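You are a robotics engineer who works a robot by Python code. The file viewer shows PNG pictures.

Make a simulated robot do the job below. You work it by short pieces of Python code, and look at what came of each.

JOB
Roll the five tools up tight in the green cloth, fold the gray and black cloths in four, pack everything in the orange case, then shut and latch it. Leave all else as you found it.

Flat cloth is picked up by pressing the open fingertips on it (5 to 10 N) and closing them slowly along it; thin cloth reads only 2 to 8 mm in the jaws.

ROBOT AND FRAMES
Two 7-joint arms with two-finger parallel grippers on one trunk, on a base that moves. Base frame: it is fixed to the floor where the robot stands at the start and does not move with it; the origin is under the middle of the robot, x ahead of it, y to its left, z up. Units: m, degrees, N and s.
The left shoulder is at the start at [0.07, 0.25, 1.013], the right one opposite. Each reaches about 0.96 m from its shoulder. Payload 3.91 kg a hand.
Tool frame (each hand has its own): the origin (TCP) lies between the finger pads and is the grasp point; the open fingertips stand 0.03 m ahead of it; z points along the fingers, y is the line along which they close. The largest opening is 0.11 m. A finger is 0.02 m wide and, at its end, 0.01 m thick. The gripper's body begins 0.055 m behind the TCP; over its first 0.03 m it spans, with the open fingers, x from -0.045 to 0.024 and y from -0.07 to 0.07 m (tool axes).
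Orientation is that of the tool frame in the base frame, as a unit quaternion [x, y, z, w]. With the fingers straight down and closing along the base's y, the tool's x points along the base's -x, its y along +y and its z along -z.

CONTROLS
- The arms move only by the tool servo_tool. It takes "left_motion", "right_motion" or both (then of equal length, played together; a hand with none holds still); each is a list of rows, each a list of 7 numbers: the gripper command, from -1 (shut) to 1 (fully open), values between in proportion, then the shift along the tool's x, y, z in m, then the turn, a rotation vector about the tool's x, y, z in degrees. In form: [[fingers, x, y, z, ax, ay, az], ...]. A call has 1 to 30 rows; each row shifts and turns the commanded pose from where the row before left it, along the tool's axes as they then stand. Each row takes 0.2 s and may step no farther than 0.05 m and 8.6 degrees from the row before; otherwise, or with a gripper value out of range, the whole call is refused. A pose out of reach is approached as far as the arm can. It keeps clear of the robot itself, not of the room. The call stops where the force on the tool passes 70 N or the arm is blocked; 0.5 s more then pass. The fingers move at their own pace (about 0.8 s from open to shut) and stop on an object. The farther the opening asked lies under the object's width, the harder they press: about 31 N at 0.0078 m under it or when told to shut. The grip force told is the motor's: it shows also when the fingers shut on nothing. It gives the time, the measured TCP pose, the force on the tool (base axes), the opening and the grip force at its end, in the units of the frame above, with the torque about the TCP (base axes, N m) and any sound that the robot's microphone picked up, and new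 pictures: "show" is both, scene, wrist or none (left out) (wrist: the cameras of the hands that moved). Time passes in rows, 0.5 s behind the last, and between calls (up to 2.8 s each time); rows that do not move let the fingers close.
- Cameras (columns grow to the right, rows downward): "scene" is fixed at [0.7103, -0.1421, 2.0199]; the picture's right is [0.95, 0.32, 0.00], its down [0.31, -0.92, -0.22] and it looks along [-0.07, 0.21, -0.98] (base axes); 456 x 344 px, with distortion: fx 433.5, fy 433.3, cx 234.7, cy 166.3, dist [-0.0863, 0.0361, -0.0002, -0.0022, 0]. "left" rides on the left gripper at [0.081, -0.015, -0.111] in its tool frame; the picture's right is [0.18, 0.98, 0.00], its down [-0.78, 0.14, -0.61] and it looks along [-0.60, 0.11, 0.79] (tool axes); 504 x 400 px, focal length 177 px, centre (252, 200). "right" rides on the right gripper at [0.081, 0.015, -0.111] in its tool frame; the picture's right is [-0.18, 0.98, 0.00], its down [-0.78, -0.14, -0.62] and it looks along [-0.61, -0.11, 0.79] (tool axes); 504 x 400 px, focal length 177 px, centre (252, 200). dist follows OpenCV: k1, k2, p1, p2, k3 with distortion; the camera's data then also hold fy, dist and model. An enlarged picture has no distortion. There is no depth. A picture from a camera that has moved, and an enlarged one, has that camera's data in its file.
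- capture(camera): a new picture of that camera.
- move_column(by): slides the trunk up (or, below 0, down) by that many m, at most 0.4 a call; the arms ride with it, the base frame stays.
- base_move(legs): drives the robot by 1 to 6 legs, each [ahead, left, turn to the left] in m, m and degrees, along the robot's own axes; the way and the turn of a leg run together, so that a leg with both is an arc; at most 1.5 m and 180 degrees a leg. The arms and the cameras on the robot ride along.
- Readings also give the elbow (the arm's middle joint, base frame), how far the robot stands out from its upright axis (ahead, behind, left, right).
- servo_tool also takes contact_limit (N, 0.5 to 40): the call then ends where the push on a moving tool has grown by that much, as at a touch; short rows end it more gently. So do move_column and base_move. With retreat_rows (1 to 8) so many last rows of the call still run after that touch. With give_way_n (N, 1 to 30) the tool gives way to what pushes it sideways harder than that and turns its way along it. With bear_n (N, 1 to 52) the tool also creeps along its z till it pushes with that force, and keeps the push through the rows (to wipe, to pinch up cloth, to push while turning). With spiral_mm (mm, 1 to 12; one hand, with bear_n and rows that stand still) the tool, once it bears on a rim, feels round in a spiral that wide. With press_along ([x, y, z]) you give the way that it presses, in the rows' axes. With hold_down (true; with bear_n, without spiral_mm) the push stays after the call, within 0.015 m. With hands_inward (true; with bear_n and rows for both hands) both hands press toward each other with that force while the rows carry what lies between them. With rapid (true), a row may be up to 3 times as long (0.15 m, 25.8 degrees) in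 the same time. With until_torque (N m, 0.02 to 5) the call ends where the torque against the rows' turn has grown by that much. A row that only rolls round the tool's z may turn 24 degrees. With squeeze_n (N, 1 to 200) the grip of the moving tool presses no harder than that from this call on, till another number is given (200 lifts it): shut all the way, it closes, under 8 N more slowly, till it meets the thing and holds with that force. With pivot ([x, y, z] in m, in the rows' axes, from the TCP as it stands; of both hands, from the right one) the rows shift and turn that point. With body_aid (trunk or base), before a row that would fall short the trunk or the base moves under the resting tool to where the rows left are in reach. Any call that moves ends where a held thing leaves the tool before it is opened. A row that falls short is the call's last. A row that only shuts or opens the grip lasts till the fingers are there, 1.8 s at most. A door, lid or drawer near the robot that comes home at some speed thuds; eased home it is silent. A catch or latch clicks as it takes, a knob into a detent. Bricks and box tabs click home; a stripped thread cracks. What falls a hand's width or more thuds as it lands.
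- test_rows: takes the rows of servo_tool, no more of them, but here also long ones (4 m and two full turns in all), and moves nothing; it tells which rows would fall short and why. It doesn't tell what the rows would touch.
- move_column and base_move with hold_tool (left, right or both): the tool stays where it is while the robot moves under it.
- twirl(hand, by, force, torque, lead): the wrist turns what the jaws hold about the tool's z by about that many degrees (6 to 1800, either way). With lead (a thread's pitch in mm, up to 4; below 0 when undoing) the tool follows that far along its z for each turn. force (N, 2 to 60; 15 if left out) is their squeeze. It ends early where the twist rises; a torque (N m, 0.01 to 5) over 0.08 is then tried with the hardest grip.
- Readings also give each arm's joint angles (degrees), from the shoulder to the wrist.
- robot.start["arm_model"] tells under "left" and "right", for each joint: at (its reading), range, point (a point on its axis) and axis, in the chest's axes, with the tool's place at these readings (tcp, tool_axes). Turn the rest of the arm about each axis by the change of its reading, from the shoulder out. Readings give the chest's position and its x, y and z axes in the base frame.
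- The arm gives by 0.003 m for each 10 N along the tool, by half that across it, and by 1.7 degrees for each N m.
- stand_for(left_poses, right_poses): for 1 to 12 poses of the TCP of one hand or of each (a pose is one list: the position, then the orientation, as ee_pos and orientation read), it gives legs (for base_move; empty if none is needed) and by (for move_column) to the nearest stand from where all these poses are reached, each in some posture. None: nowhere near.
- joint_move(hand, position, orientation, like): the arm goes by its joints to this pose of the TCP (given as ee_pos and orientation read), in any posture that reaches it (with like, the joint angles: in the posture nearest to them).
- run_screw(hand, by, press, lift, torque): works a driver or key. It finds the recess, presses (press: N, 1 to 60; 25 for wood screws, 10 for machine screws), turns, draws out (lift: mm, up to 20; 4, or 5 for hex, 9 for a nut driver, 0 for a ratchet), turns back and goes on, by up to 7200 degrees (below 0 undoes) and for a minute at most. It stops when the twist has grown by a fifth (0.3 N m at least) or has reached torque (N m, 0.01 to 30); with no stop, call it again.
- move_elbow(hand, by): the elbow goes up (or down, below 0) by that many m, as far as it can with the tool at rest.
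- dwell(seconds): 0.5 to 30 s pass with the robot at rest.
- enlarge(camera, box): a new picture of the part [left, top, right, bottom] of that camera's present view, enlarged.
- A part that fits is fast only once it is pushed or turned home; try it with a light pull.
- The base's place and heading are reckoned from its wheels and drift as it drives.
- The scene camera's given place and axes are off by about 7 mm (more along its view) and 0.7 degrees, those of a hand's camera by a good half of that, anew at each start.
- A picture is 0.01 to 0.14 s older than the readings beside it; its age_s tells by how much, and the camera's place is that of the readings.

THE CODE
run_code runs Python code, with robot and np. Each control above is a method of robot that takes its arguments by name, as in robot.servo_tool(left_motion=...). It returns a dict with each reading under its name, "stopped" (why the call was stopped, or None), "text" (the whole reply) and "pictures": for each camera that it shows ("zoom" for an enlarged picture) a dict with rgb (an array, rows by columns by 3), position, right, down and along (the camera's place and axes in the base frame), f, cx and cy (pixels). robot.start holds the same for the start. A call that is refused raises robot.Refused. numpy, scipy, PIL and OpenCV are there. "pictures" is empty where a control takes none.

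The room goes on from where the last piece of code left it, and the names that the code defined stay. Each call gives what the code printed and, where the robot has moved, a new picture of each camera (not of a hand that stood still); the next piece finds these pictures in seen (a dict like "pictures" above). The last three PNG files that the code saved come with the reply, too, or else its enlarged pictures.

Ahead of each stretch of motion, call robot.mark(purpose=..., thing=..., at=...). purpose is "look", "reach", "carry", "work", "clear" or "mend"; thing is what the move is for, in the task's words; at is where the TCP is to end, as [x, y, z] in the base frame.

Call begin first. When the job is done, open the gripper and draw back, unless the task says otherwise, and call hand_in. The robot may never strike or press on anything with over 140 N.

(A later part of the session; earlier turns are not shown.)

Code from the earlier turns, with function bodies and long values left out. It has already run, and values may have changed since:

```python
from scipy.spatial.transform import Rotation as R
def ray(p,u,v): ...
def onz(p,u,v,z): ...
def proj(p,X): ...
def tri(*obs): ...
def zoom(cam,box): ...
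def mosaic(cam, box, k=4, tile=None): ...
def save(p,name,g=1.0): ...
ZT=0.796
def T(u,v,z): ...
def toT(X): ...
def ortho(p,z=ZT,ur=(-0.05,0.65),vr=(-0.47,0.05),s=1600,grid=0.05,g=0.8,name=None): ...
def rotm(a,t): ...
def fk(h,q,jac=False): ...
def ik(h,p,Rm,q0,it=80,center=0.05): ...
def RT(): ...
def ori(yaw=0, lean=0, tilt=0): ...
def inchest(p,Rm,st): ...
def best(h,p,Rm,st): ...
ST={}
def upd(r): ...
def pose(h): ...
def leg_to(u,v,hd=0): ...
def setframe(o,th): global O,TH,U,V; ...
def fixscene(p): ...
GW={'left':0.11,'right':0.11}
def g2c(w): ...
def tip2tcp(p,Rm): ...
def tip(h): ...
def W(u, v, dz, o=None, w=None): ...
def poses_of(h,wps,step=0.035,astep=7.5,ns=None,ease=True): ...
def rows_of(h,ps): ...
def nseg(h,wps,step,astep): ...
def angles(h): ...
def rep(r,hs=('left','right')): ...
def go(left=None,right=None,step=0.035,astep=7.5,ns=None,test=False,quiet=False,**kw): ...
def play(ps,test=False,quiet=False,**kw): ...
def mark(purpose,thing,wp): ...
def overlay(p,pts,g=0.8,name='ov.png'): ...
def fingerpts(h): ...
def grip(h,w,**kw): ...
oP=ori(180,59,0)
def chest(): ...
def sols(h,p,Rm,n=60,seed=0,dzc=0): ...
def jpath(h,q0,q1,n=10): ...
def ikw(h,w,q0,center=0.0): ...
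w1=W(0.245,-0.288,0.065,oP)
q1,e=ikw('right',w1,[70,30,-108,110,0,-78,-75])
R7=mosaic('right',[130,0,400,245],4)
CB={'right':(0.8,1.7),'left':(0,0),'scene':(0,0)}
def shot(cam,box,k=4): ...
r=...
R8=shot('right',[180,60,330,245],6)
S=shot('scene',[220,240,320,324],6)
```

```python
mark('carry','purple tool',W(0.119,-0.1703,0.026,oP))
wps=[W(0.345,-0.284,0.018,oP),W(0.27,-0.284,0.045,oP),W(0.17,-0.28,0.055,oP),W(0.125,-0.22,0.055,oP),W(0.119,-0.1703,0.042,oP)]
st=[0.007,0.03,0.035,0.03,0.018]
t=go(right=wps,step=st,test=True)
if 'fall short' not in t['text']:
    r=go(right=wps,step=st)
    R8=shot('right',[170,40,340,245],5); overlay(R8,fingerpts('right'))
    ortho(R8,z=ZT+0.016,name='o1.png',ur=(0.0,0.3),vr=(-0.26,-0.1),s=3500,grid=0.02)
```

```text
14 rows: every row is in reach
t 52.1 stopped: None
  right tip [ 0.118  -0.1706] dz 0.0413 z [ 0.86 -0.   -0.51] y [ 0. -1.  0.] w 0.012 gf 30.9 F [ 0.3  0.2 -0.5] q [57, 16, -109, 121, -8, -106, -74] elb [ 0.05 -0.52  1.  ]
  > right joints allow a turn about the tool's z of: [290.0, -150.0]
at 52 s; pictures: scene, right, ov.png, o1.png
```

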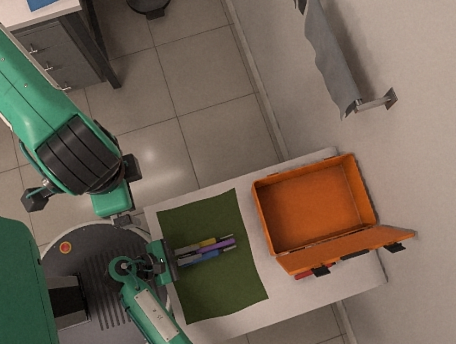

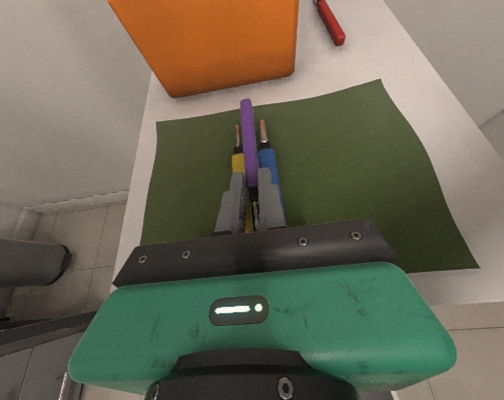

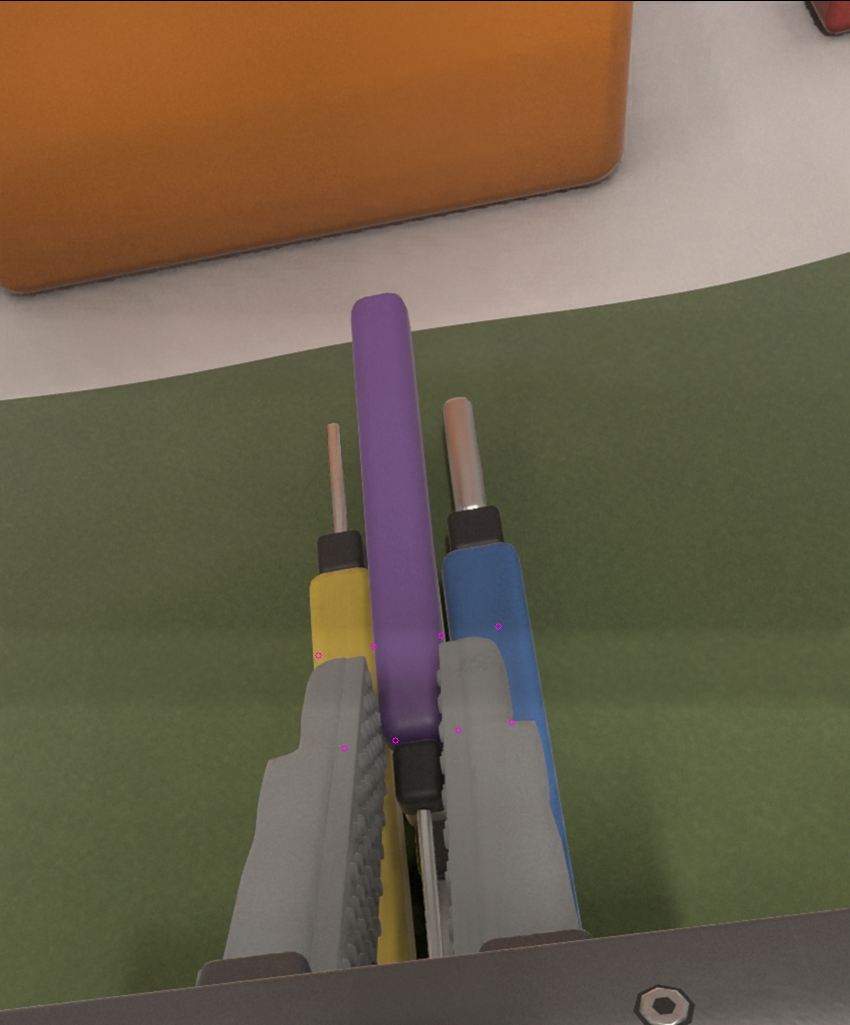

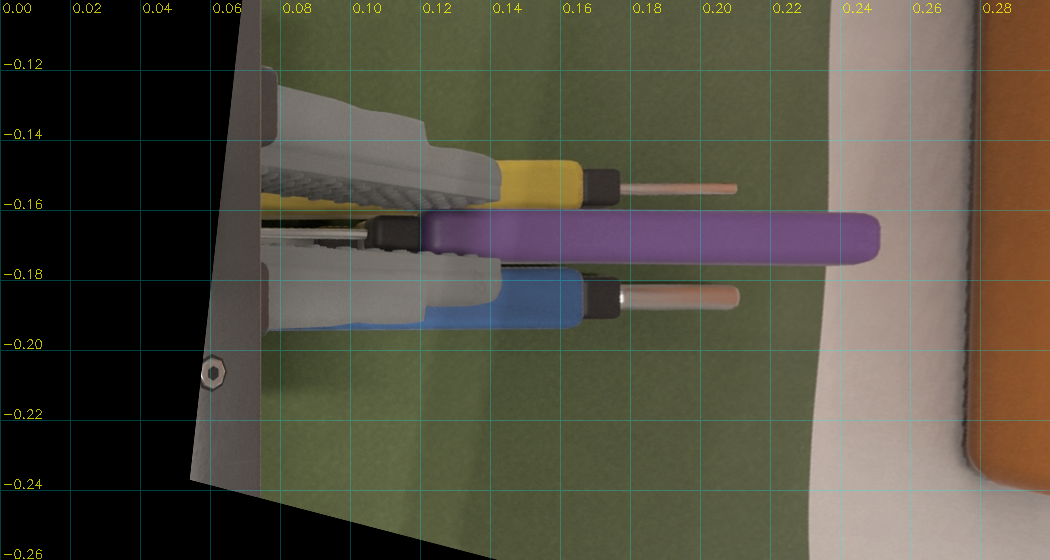

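```python
r=go(right=[W(0.114,-0.169,0.031,oP),W(0.114,-0.169,0.0235,oP)],step=[0.005,0.002],contact_limit=1.5)
R8=shot('right',[170,40,340,245],5); overlay(R8,fingerpts('right'))
```

```text
t 54.0 stopped: stopped in row 7 (right hand): the force on the tool changed by as much as was asked; the commanded pose now lies on the row's line, as far along as the tool got
  right tip [ 0.1146 -0.1696] dz 0.0273 z [ 0.86  0.   -0.52] y [ 0. -1.  0.] w 0.012 gf 31.1 F [0.2 0.2 0.2] q [56, 16, -110, 120, -9, -105, -74] elb [ 0.04 -0.52  0.99]
  > right joints allow a turn about the tool's z of: [290.0, -150.0]
  > stopped in row 7 (right hand): the force on the tool changed by as much as was asked; the commanded pose now lies on the row's line, as far along as the tool got
at 54 s; pictures: scene, right, ov.png
```

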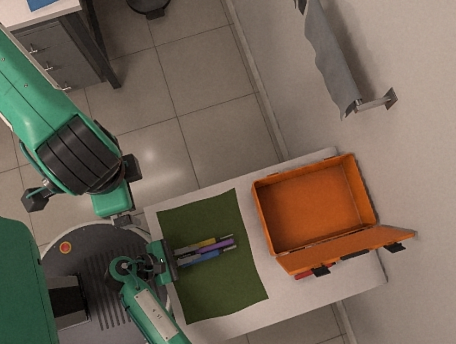

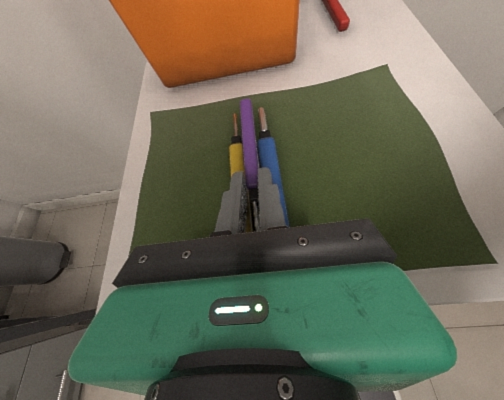

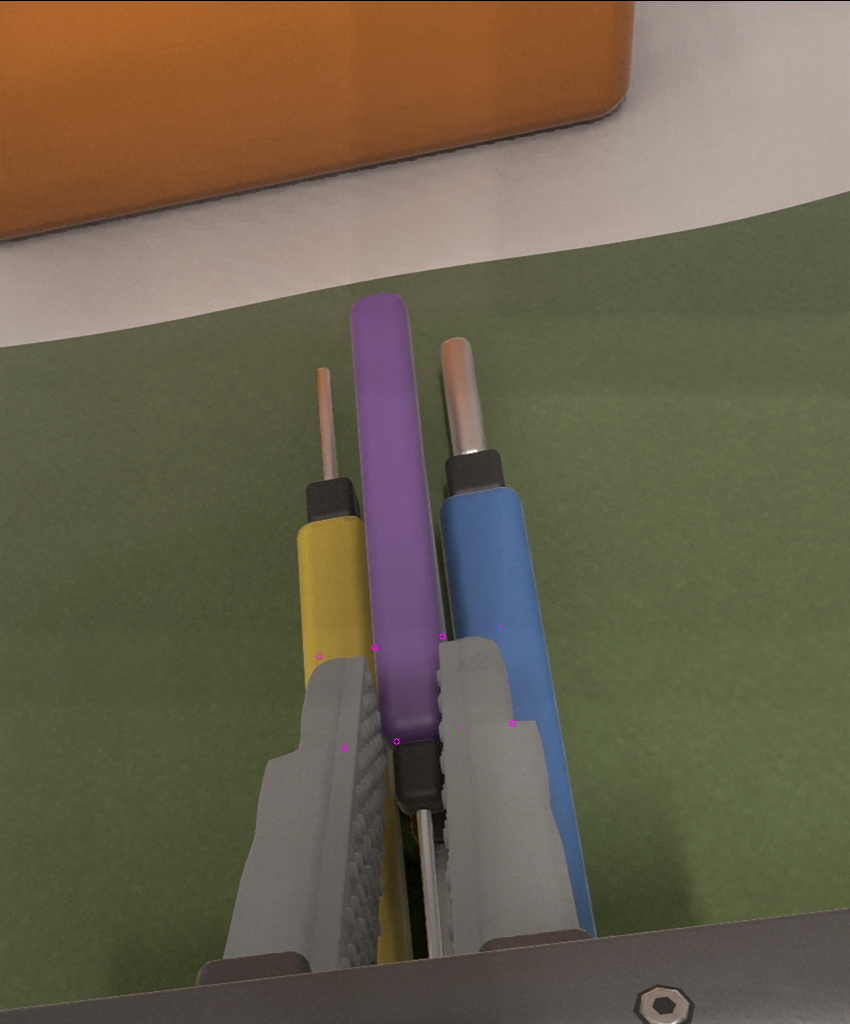

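```python
def az(a,o): return R.from_euler('z',a,degrees=True).as_matrix()@o
r=go(right=[W(0.1146,-0.1696,0.0282,oP,0.0)],quiet=True)
r=grip('right',0.022)
oR=az(1.8,ori(180,55,0))
mark('reach','red tool',W(0.372,-0.3175,0.0095,oR))
wps=[W(0.113,-0.171,0.05,oP,0.026),W(0.15,-0.25,0.06,oP,0.028),W(0.25,-0.315,0.05,oR,0.028),W(0.345,-0.3185,0.028,oR,0.028)]
r=go(right=wps,step=[0.012,0.04,0.04,0.025])
R8=shot('right',[130,20,340,245],5); overlay(R8,fingerpts('right'))
ortho(R8,z=ZT+0.008,name='o1.png',ur=(0.25,0.6),vr=(-0.40,-0.18),s=3000,grid=0.02)
S=shot('scene',[160,215,260,290],6); save(S,'s.png',0.7)
```

```text
t 54.9 stopped: None
  right tip [ 0.1142 -0.1693] dz 0.0279 z [ 0.86  0.   -0.52] y [ 0.   -1.   -0.01] w 0.0219 gf 0.1 F [-0.   0.3 -0.4] q [56, 16, -110, 120, -9, -105, -73] elb [ 0.04 -0.52  0.99]
  > right joints allow a turn about the tool's z of: [290.0, -150.0]
t 58.0 stopped: None
  right tip [ 0.3446 -0.3189] dz 0.0290 z [ 0.82  0.02 -0.57] y [ 0.02 -1.    0.  ] w 0.0288 gf 0.0 F [ 0.1  0.2 -0.3] q [71, 36, -105, 102, 6, -62, -81] elb [ 0.04 -0.64  1.1 ]
  > right joints allow a turn about the tool's z of: [280.0, -120.0]
at 58 s; pictures: scene, right, ov.png, o1.png, s.png
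```

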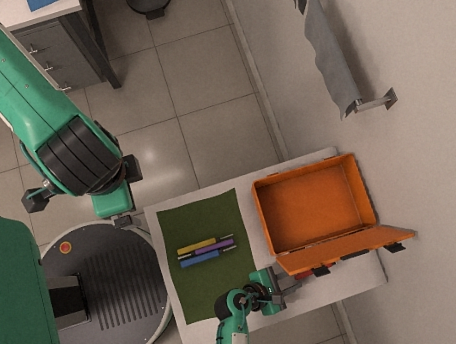

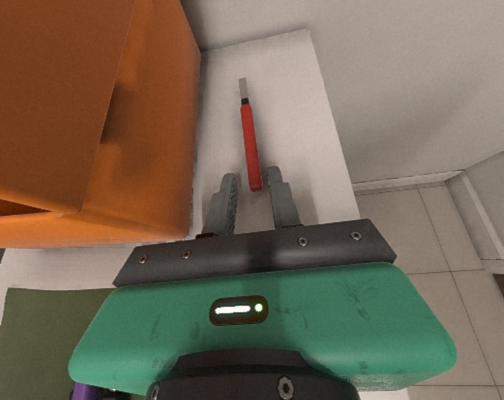

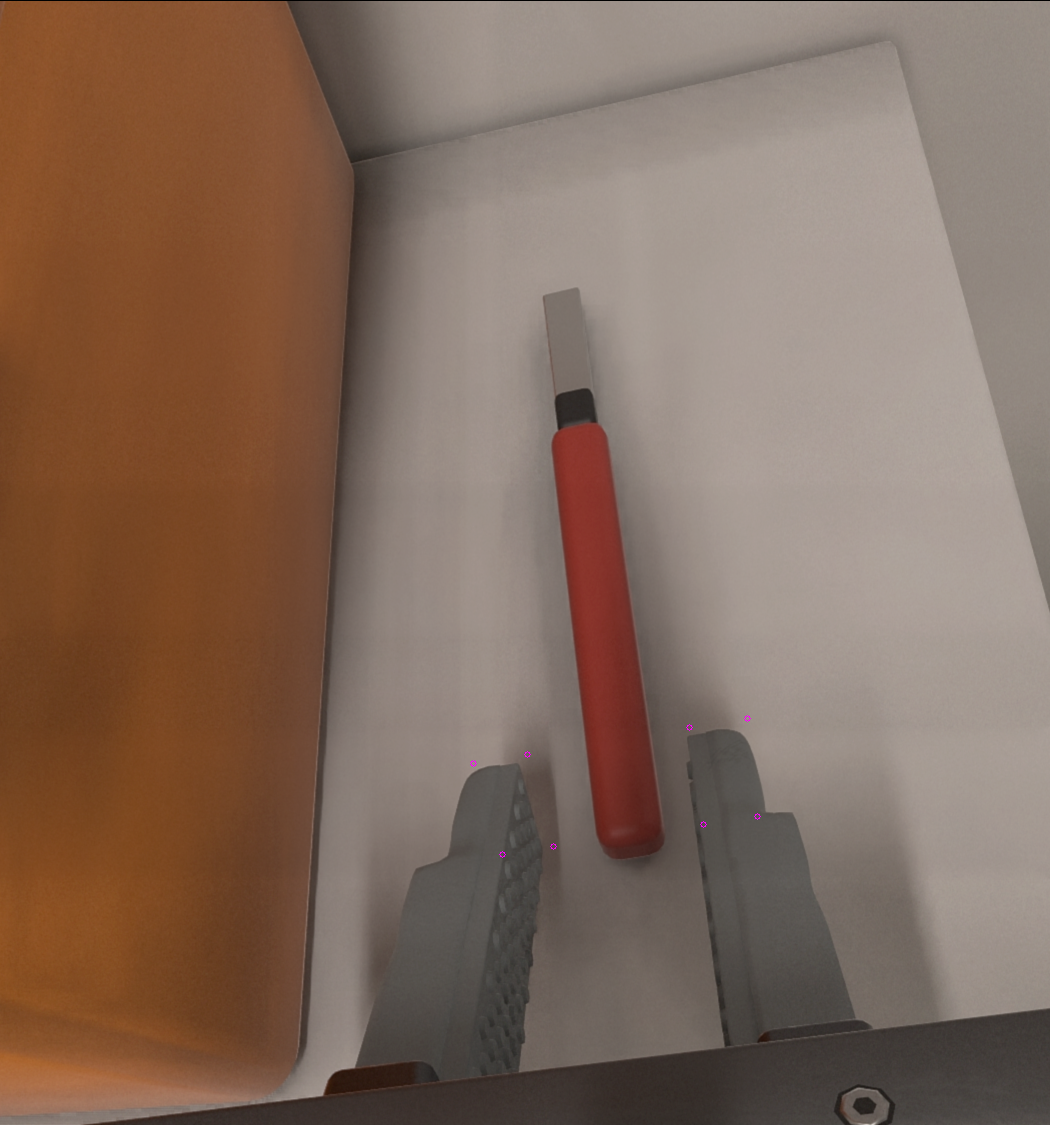

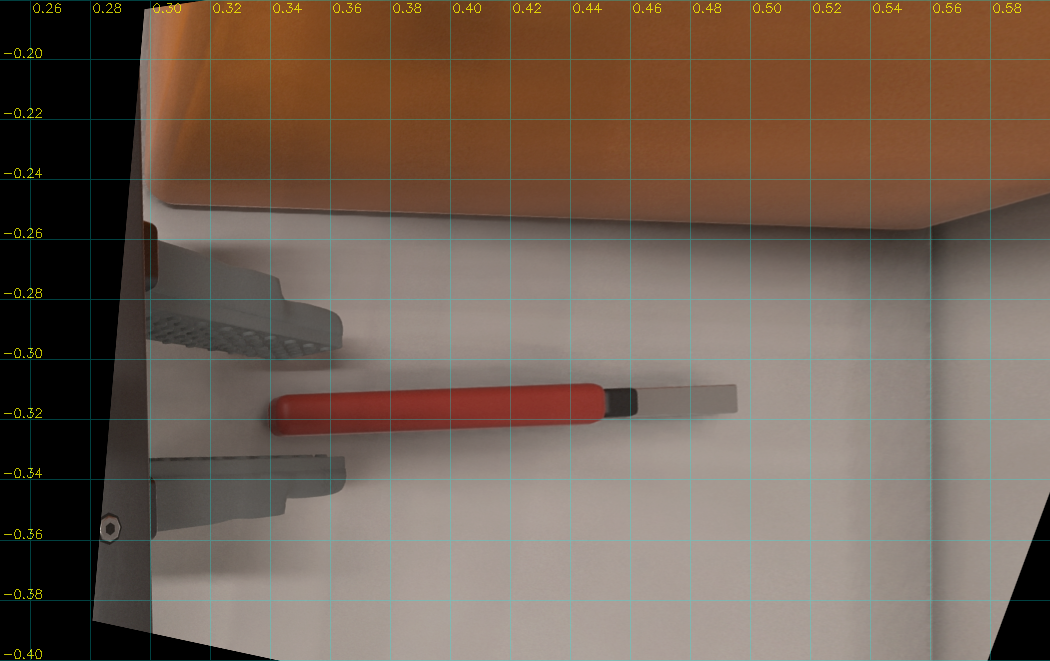

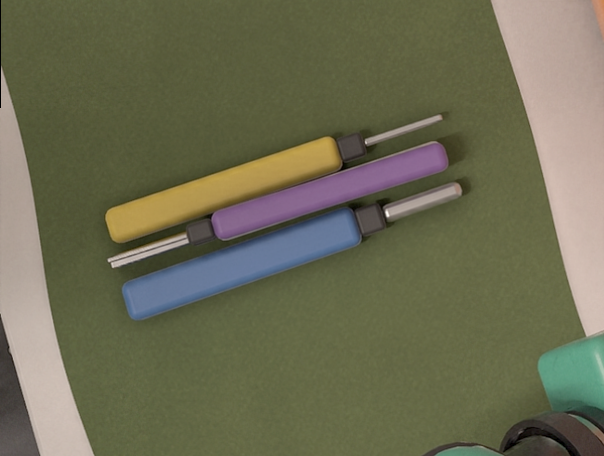

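```python
r=go(right=[W(0.366,-0.318,0.0115,oR,0.026)],step=0.006,contact_limit=3)
if not r['stopped']:
    r=grip('right',0.0,squeeze_n=31)
    oR0=ori(180,55,0)
    mark('carry','red tool',W(0.081,-0.1545,0.029,oR0))
    wps=[W(0.358,-0.319,0.022,oR),W(0.27,-0.318,0.05,oR),W(0.15,-0.30,0.06,oR0),W(0.09,-0.22,0.06,oR0),W(0.081,-0.1545,0.05,oR0)]
    st=[0.007,0.035,0.04,0.035,0.02]
    t=go(right=wps,step=st,test=True)
    if 'fall short' not in t['text'] and ST['right_gripper_width']>0.01:
        r=go(right=wps,step=st)
        R8=shot('right',[170,40,340,245],5); overlay(R8,fingerpts('right'))
        ortho(R8,z=ZT+0.022,name='o1.png',ur=(0.0,0.3),vr=(-0.26,-0.1),s=3500,grid=0.02)
```

```text
t 59.8 stopped: None
  right tip [ 0.3658 -0.319 ] dz 0.0115 z [ 0.82  0.03 -0.58] y [ 0.03 -1.   -0.  ] w 0.0258 gf 0.1 F [-0.1 -0.2  0.4] q [70, 34, -105, 96, 6, -58, -82] elb [ 0.04 -0.63  1.09]
  > right joints allow a turn about the tool's z of: [280.0, -120.0]
t 60.4 stopped: None
  right tip [ 0.3657 -0.3184] dz 0.0125 z [ 0.82  0.03 -0.58] y [ 0.03 -1.   -0.  ] w 0.0126 gf 31.1 F [-0.  -0.2 -0.1] q [70, 34, -105, 96, 7, -58, -82] elb [ 0.04 -0.63  1.09]
  > right joints allow a turn about the tool's z of: [280.0, -120.0]
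16 rows: every row is in reach
t 64.1 stopped: None
  right tip [ 0.0813 -0.153 ] dz 0.0491 z [ 0.82  0.   -0.58] y [ 0.01 -1.    0.  ] w 0.0126 gf 31.4 F [ 0.  -0.3 -0.3] q [55, 13, -107, 124, -4, -111, -75] elb [ 0.05 -0.49  0.98]
  > right joints allow a turn about the tool's z of: [280.0, -150.0]
at 64 s; pictures: scene, right, ov.png, o1.png
```

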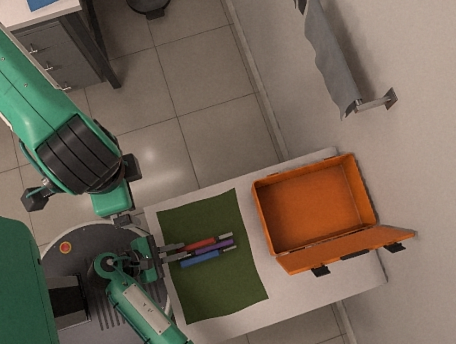

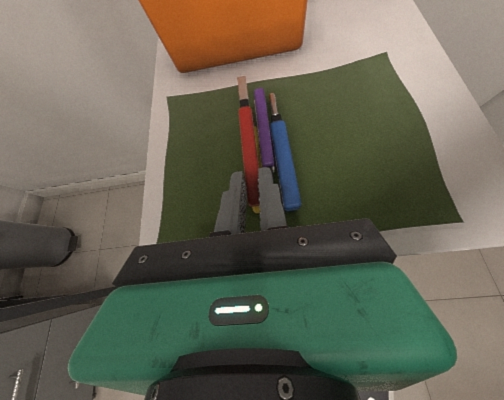

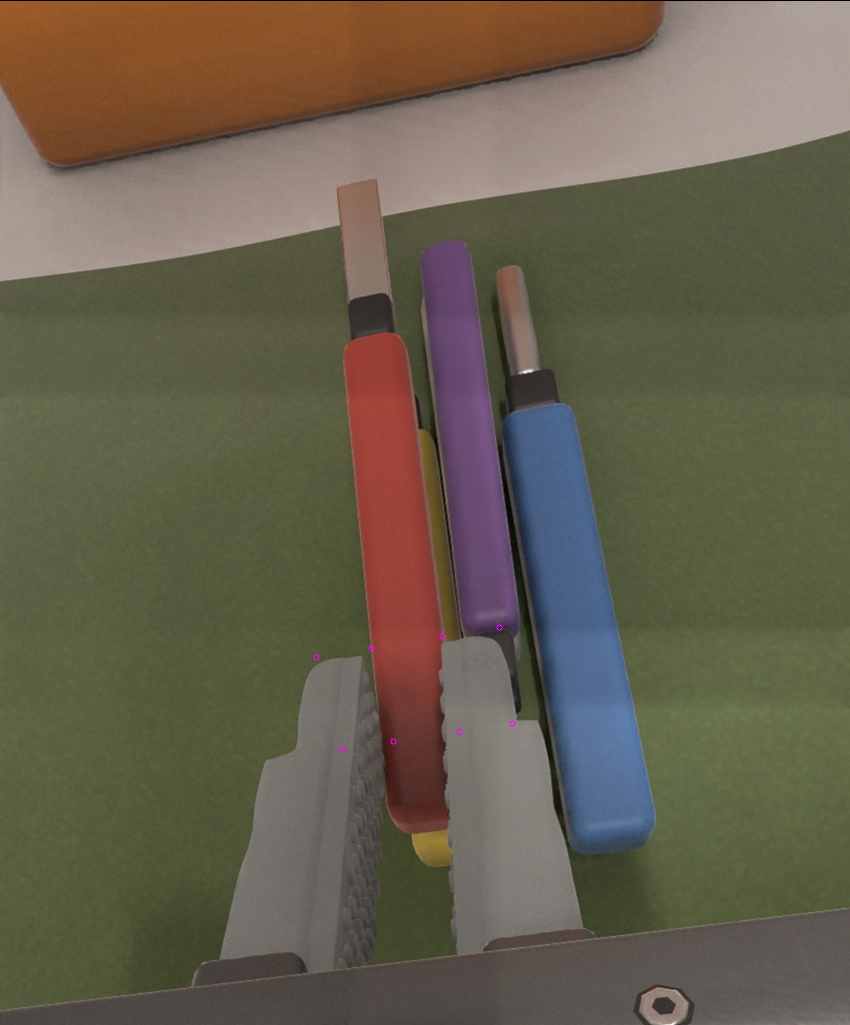

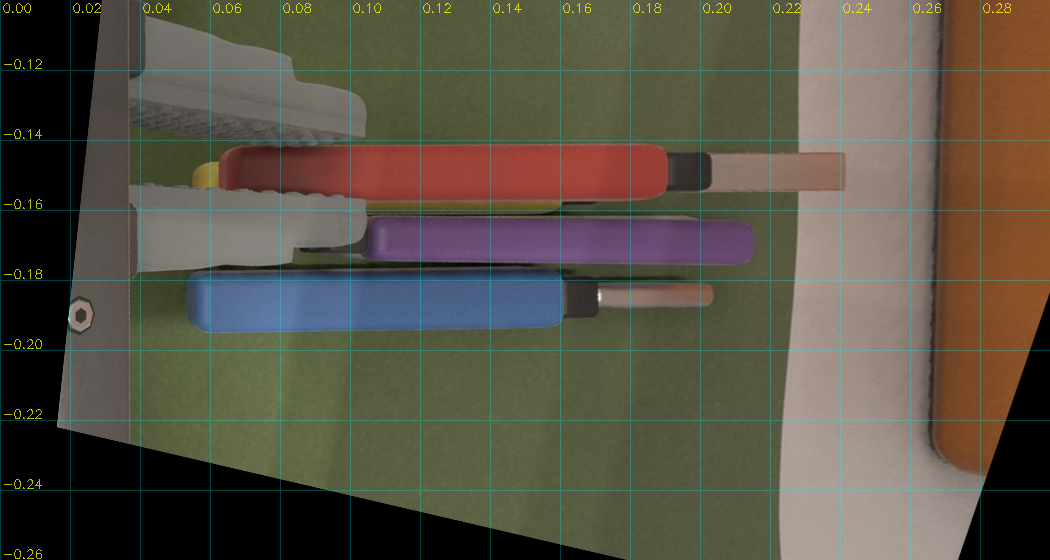

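```python
r=go(right=[W(0.081,-0.154,0.036,oR0)],step=0.007,quiet=True)
r=go(right=[W(0.081,-0.154,0.026,oR0)],step=0.002,contact_limit=1.2)
R8=shot('right',[170,40,340,245],5); overlay(R8,fingerpts('right'))
```

```text
t 66.5 stopped: stopped in row 6 (right hand): the force on the tool changed by as much as was asked; the commanded pose now lies on the row's line, as far along as the tool got
  right tip [ 0.0806 -0.1539] dz 0.0309 z [ 0.82 -0.   -0.57] y [-0. -1. -0.] w 0.0126 gf 30.5 F [0.8 0.1 2.7] q [54, 13, -109, 122, -6, -110, -74] elb [ 0.04 -0.49  0.98]
  > right joints allow a turn about the tool's z of: [280.0, -150.0]
  > stopped in row 6 (right hand): the force on the tool changed by as much as was asked; the commanded pose now lies on the row's line, as far along as the tool got
at 66 s; pictures: scene, right, ov.png
```

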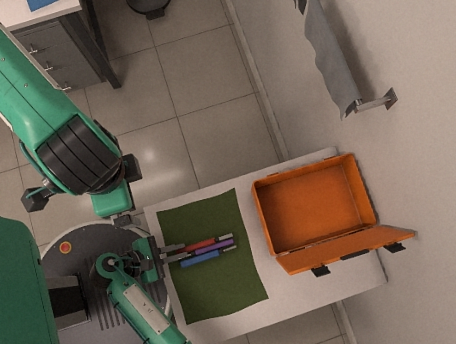

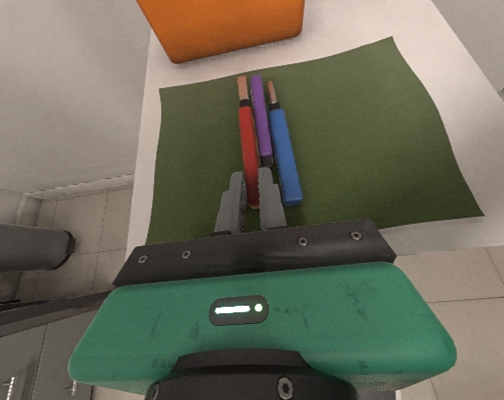

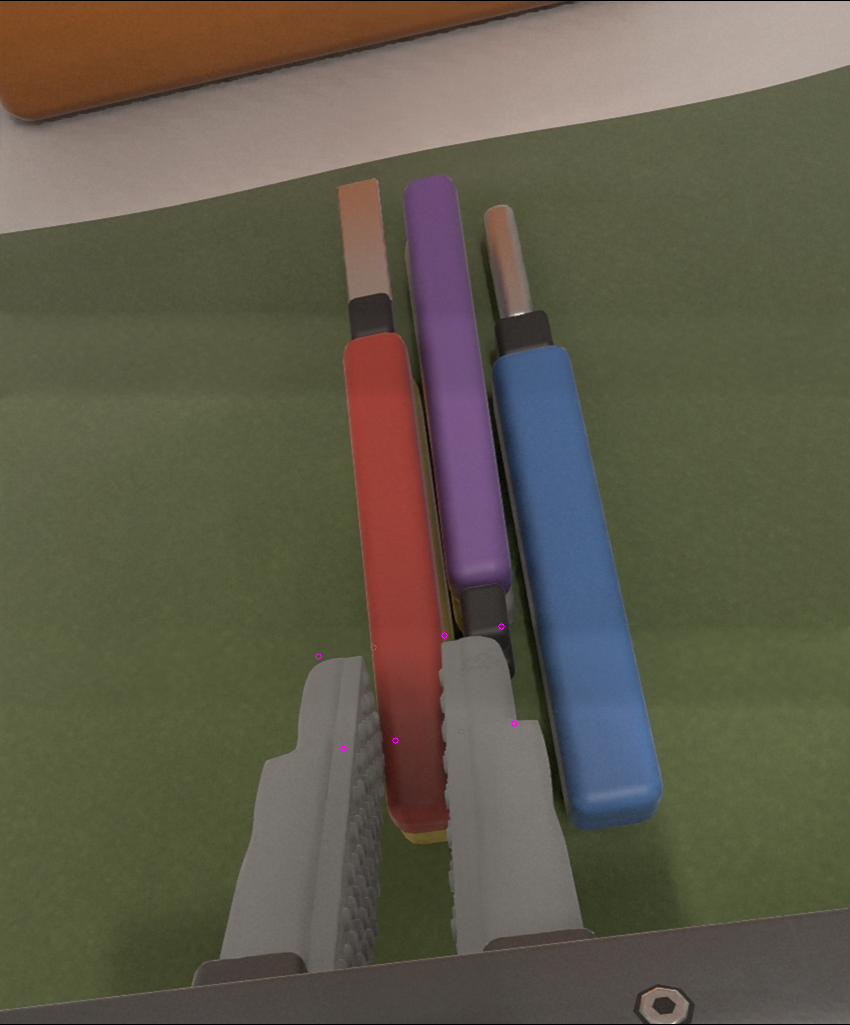

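```python
r=go(right=[W(0.0806,-0.1539,0.0315,oR0,0.0)],quiet=True)
r=grip('right',0.022)
def tw(left=None,right=None):
    d={h:w for h,w in(('left',left),('right',right)) if w is not None}
    r=robot.test_rows(**{h+'_motion':rows_of(h,[(p,Rm,GW[h] if w is None else w) for p,Rm,w in ws]) for h,ws in d.items()}); print(r['text']); return r
for ln,tl in [(12,35),(18,35),(18,45),(25,45)]:
    Lw=[W(0.06,-0.05,0.5,ori(0,0)),W(0.04,-0.02,0.3,ori(0,ln)),W(0.04,-0.02,0.15,ori(0,ln)),W(0.07,-0.05,0.06,ori(0,ln)),W(0.07,-0.05,0.0,ori(0,ln)),W(0.07,-0.14,0.08,ori(0,ln,15)),W(0.07,-0.20,0.025,ori(0,ln,tl)),W(0.07,-0.24,0.07,ori(0,ln,tl))]
    Rw=[W(0.08,-0.154,0.06,oR0),W(0.15,-0.13,0.08,ori(120,25)),W(0.2,-0.09,0.08,ori(50,10)),W(0.215,-0.05,0.06,ori(0)),W(0.215,-0.05,0.0,ori(0)),W(0.215,-0.14,0.08,ori(0,0,15)),W(0.215,-0.20,0.025,ori(0,0,tl)),W(0.215,-0.24,0.07,ori(0,0,tl))]
    print(ln,tl); tw(Lw,Rw)
```

```text
t 67.5 stopped: None
  right tip [ 0.0804 -0.1539] dz 0.0303 z [ 0.82  0.   -0.58] y [ 0.01 -1.    0.  ] w 0.0216 gf 0.1 F [-0.2  0.4 -0.3] q [54, 13, -109, 122, -5, -109, -74] elb [ 0.04 -0.5   0.98]
  > right joints allow a turn about the tool's z of: [280.0, -150.0]
12 35
every row is in reach
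18 35
left hand would fall short: row 3, 4 (row 3: joint 4 at its end (1 is at the shoulder); short by 0.151 m and 0.0 degrees; the last pose is in reach with the trunk moved by -0.1 m; with body_aid the robot looks for a place from which the rows are in reach)
18 45
left hand would fall short: row 3, 4 (row 3: joint 4 at its end (1 is at the shoulder); short by 0.151 m and 0.0 degrees; the last pose is in reach with the trunk moved by -0.15 m; with body_aid the robot looks for a place from which the rows are in reach)
25 45
left hand would fall short: row 2, 3, 4 (row 2: joint 4 at its end (1 is at the shoulder); short by 0.027 m and 3.0 degrees; the last pose is in reach with the trunk moved by -0.15 m; with body_aid the robot looks for a place from which the rows are in reach)
at 68 s; pictures: scene, right
```

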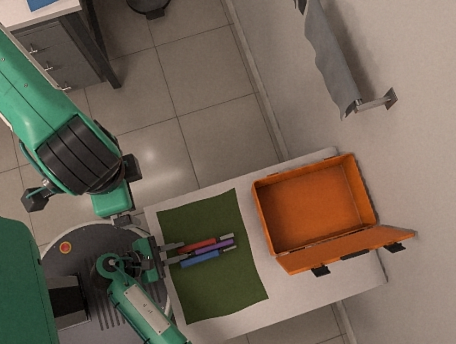

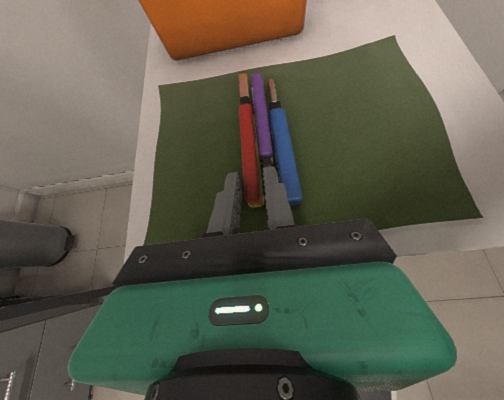

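```python
oN=ori(0,12); oF=ori(0)
Lw=[W(0.07,-0.06,0.49,ori(0,0),0.1),W(0.075,-0.055,0.37,ori(0,0),0.07),W(0.07,-0.05,0.22,ori(0,2),0.045),W(0.066,-0.05,0.10,ori(0,9),0.034),W(0.07,-0.05,0.035,oN,0.034)]
Rw=[W(0.078,-0.154,0.055,oR0,0.026),W(0.16,-0.13,0.08,ori(120,25),0.034),W(0.205,-0.09,0.08,ori(50,8),0.034),W(0.215,-0.055,0.06,ori(5),0.034),W(0.215,-0.05,0.035,oF,0.034)]
tw(Lw+[W(0.07,-0.05,0.0,oN),W(0.07,-0.14,0.08,ori(0,12,15)),W(0.07,-0.20,0.025,ori(0,12,45)),W(0.07,-0.24,0.07,ori(0,12,45))],Rw+[W(0.215,-0.05,0.0,oF),W(0.215,-0.14,0.08,ori(0,0,15)),W(0.215,-0.20,0.025,ori(0,0,45)),W(0.215,-0.24,0.07,ori(0,0,45))])
ns=[2,9,9,6,4]
t=go(Lw,Rw,ns=ns,test=True)
if 'fall short' not in t['text']:
    robot.mark(purpose='reach',thing='end of the green cloth',at=W(0.215,-0.05,0.0,oF)[0].tolist())
    r=go(Lw,Rw,ns=ns)
    R8=shot('right',[0,0,504,245],3); L8=shot('left',[0,0,504,245],3)
    overlay(L8,fingerpts('left'))
    ortho(R8,z=ZT+0.002,name='o1.png',ur=(0.0,0.3),vr=(-0.22,0.02),s=3000,grid=0.02)
    ortho(L8,z=ZT+0.002,name='o2.png',ur=(-0.04,0.26),vr=(-0.22,0.02),s=3000,grid=0.02)
```

```text
left hand would fall short: row 3 (row 3: the arm would meet the other arm; short by 0.114 m and 1.0 degrees; the last pose is in reach with the trunk moved by -0.15 m; with body_aid the robot looks for a place from which the rows are in reach)
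30 rows: left hand would fall short: row 14, 15 (row 14: the arm would meet the other arm; short by 0.014 m and 0.0 degrees; another posture of the arm reaches the last pose; with body_aid the robot looks for a place from which the rows are in reach)
at 68 s; pictures: scene
```

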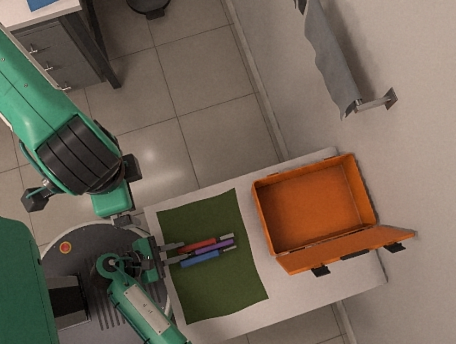

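```python
Lw=[W(0.07,-0.05,0.49,ori(0,0),0.1),W(0.085,0.02,0.37,ori(0,0),0.07),W(0.075,0.03,0.2,ori(0,2),0.045),W(0.062,-0.02,0.09,ori(0,9),0.034),W(0.07,-0.05,0.035,oN,0.034)]
for tl in (35,45):
    tw(Lw+[W(0.07,-0.05,0.0,oN),W(0.07,-0.14,0.08,ori(0,12,15)),W(0.07,-0.20,0.025,ori(0,12,tl)),W(0.07,-0.24,0.07,ori(0,12,tl))],Rw+[W(0.215,-0.05,0.0,oF),W(0.215,-0.14,0.08,ori(0,0,15)),W(0.215,-0.20,0.025,ori(0,0,tl)),W(0.215,-0.24,0.07,ori(0,0,tl))])
t=go(Lw,Rw,ns=ns,test=True)
if 'fall short' not in t['text']:
    robot.mark(purpose='reach',thing='end of the green cloth',at=W(0.215,-0.05,0.0,oF)[0].tolist())
    r=go(Lw,Rw,ns=ns)
    R8=shot('right',[0,0,504,245],3); L8=shot('left',[0,0,504,245],3)
    overlay(L8,fingerpts('left'))
    ortho(R8,z=ZT+0.002,name='o1.png',ur=(0.0,0.3),vr=(-0.22,0.02),s=3000,grid=0.02)
    ortho(L8,z=ZT+0.002,name='o2.png',ur=(-0.04,0.26),vr=(-0.22,0.02),s=3000,grid=0.02)
```

```text
every row is in reach
every row is in reach
30 rows: every row is in reach
t 74.7 stopped: None
  left tip [ 0.0699 -0.051 ] dz 0.0362 z [ 0.2  -0.   -0.98] y [-0.  1. -0.] w 0.0339 gf 0.0 F [-0.1 -0.  -0.2] q [95, 31, -127, 131, -124, 65, -70] elb [0.08 0.27 1.23]
  right tip [ 0.2155 -0.0521] dz 0.0341 z [ 0.  0. -1.] y [0. 1. 0.] w 0.0348 gf 0.1 F [0.1 0.1 0.4] q [48, -7, -56, 76, 36, -108, 60] elb [ 0.02 -0.36  0.95]
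  > left joints allow a turn about the tool's z of: [120.0, -290.0]
  > right joints allow a turn about the tool's z of: [70.0, -250.0]
at 75 s; pictures: scene, right, left, ov.png, o1.png, o2.png
```

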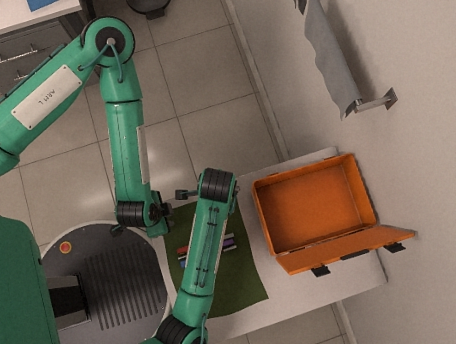

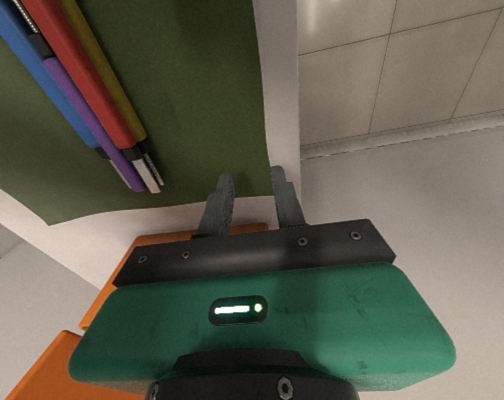

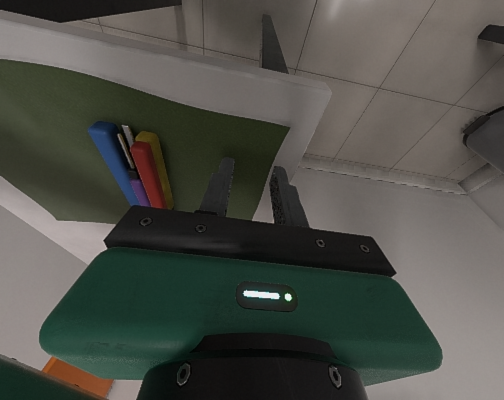

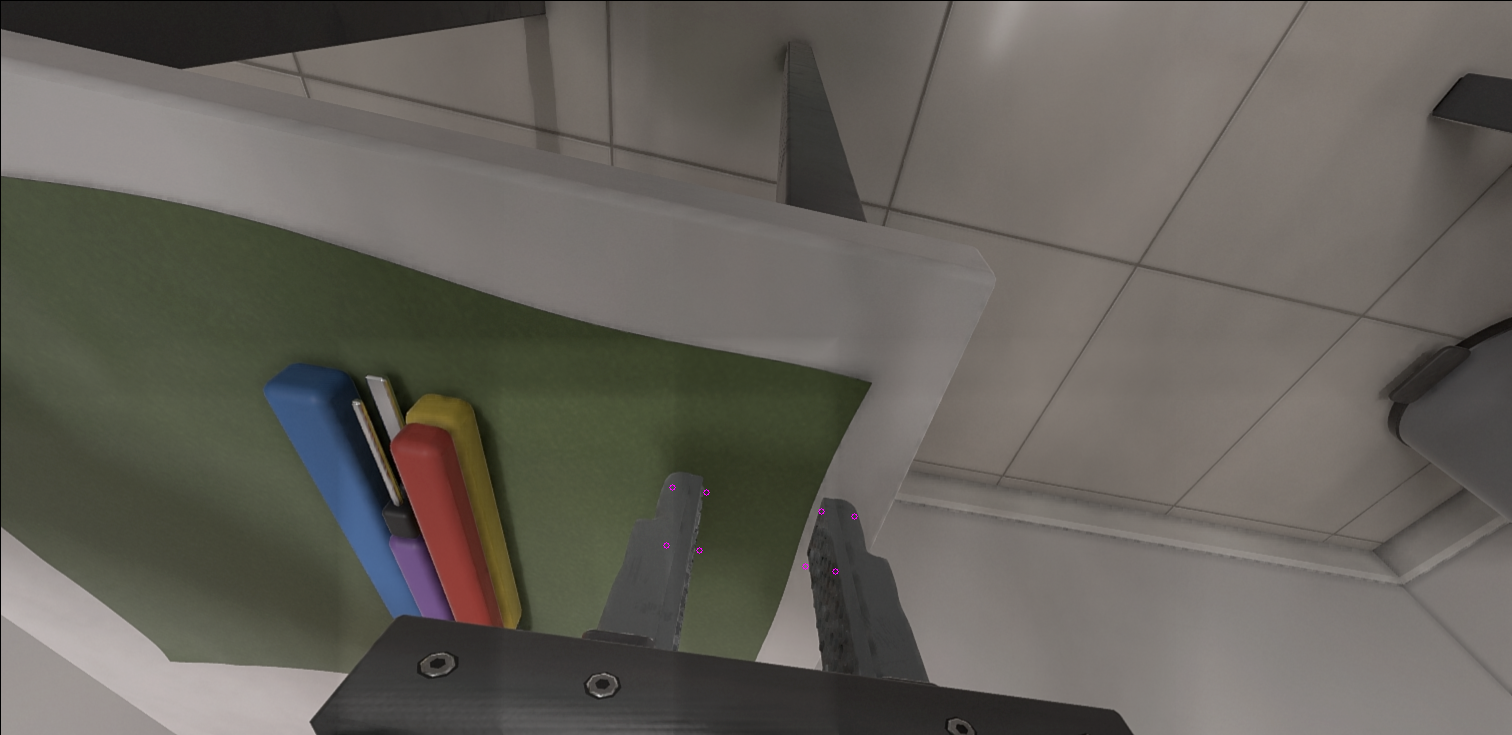

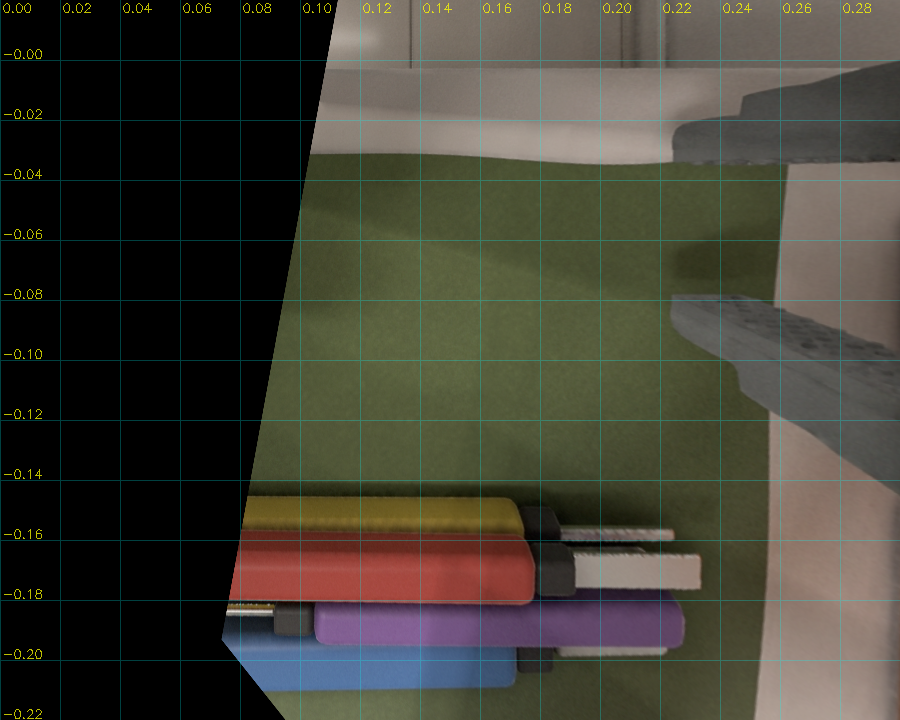

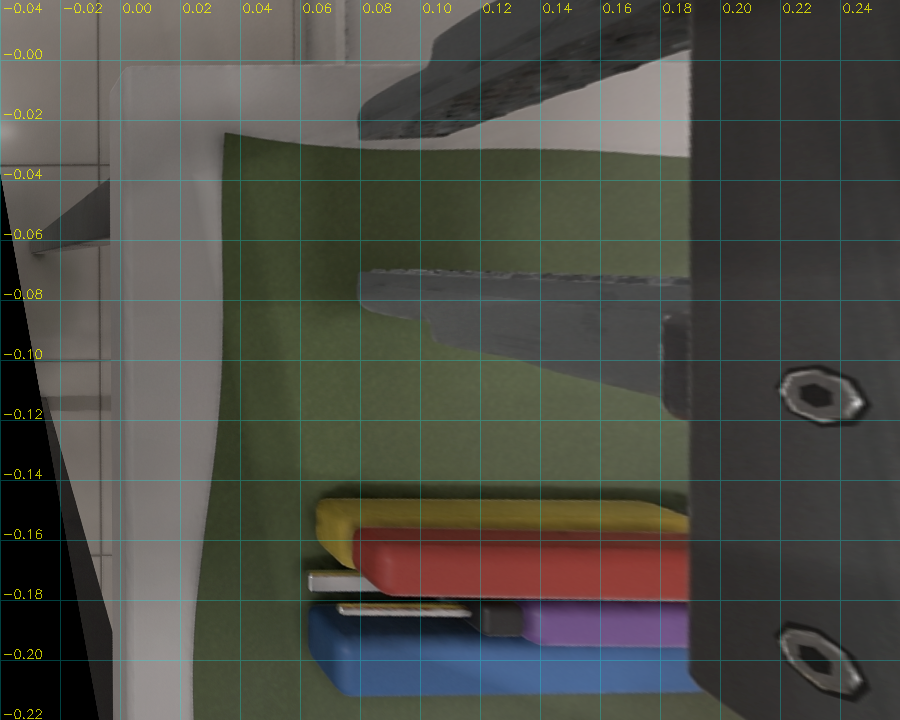

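```python
r=upd(robot.move_elbow(hand='right',by=0.15)); rep(r,['right'])
r=go([W(0.07,-0.0525,0.009,oN,0.034)],[W(0.215,-0.0575,0.007,oF,0.034)],step=0.01)
row=[g2c(0.034),0,0,0,0,0,0]
r=upd(robot.servo_tool(left_motion=[row]*3,right_motion=[row]*3,bear_n=6)); rep(r)
R8=shot('right',[150,100,350,245],6); L8=shot('left',[150,100,350,245],6); save(R8,'r.png',0.7); save(L8,'l.png',0.6)
```

```text
t 76.1 stopped: None
  right tip [ 0.2153 -0.0516] dz 0.0345 z [ 0.  0. -1.] y [0.01 1.   0.  ] w 0.0348 gf 0.0 F [0.3 0.3 0.5] q [74, 0, -93, 76, 75, -83, 77] elb [ 0.11 -0.41  1.1 ]
t 77.2 stopped: None
  left tip [ 0.0698 -0.0518] dz 0.0094 z [ 0.21 -0.   -0.98] y [0. 1. 0.] w 0.0339 gf 0.1 F [ 0.3 -0.7  2.6] q [91, 30, -128, 128, -128, 65, -69] elb [0.09 0.26 1.21]
  right tip [ 0.2149 -0.0581] dz 0.0074 z [-0.  0. -1.] y [-0.  1.  0.] w 0.0348 gf 0.1 F [ 0.5  0.  -0.1] q [72, 1, -94, 75, 73, -81, 76] elb [ 0.1  -0.41  1.09]
  > left joints allow a turn about the tool's z of: [120.0, -300.0]
  > right joints allow a turn about the tool's z of: [100.0, -250.0]
t 78.6 stopped: None
  left tip [ 0.07   -0.0521] dz 0.0094 z [ 0.21 -0.   -0.98] y [0. 1. 0.] w 0.0339 gf 0.1 F [0.1 0.4 5.9] q [91, 30, -128, 128, -128, 65, -69] elb [0.09 0.26 1.21]
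  right tip [ 0.2149 -0.058 ] dz 0.0011 z [-0. -0. -1.] y [-0.  1. -0.] w 0.0339 gf 0.1 F [-0.7  0.   3.2] q [71, 0, -94, 74, 73, -81, 75] elb [ 0.1  -0.41  1.08]
  > left joints allow a turn about the tool's z of: [120.0, -300.0]
  > right joints allow a turn about the tool's z of: [100.0, -250.0]
at 79 s; pictures: scene, right, left, r.png, l.png
```

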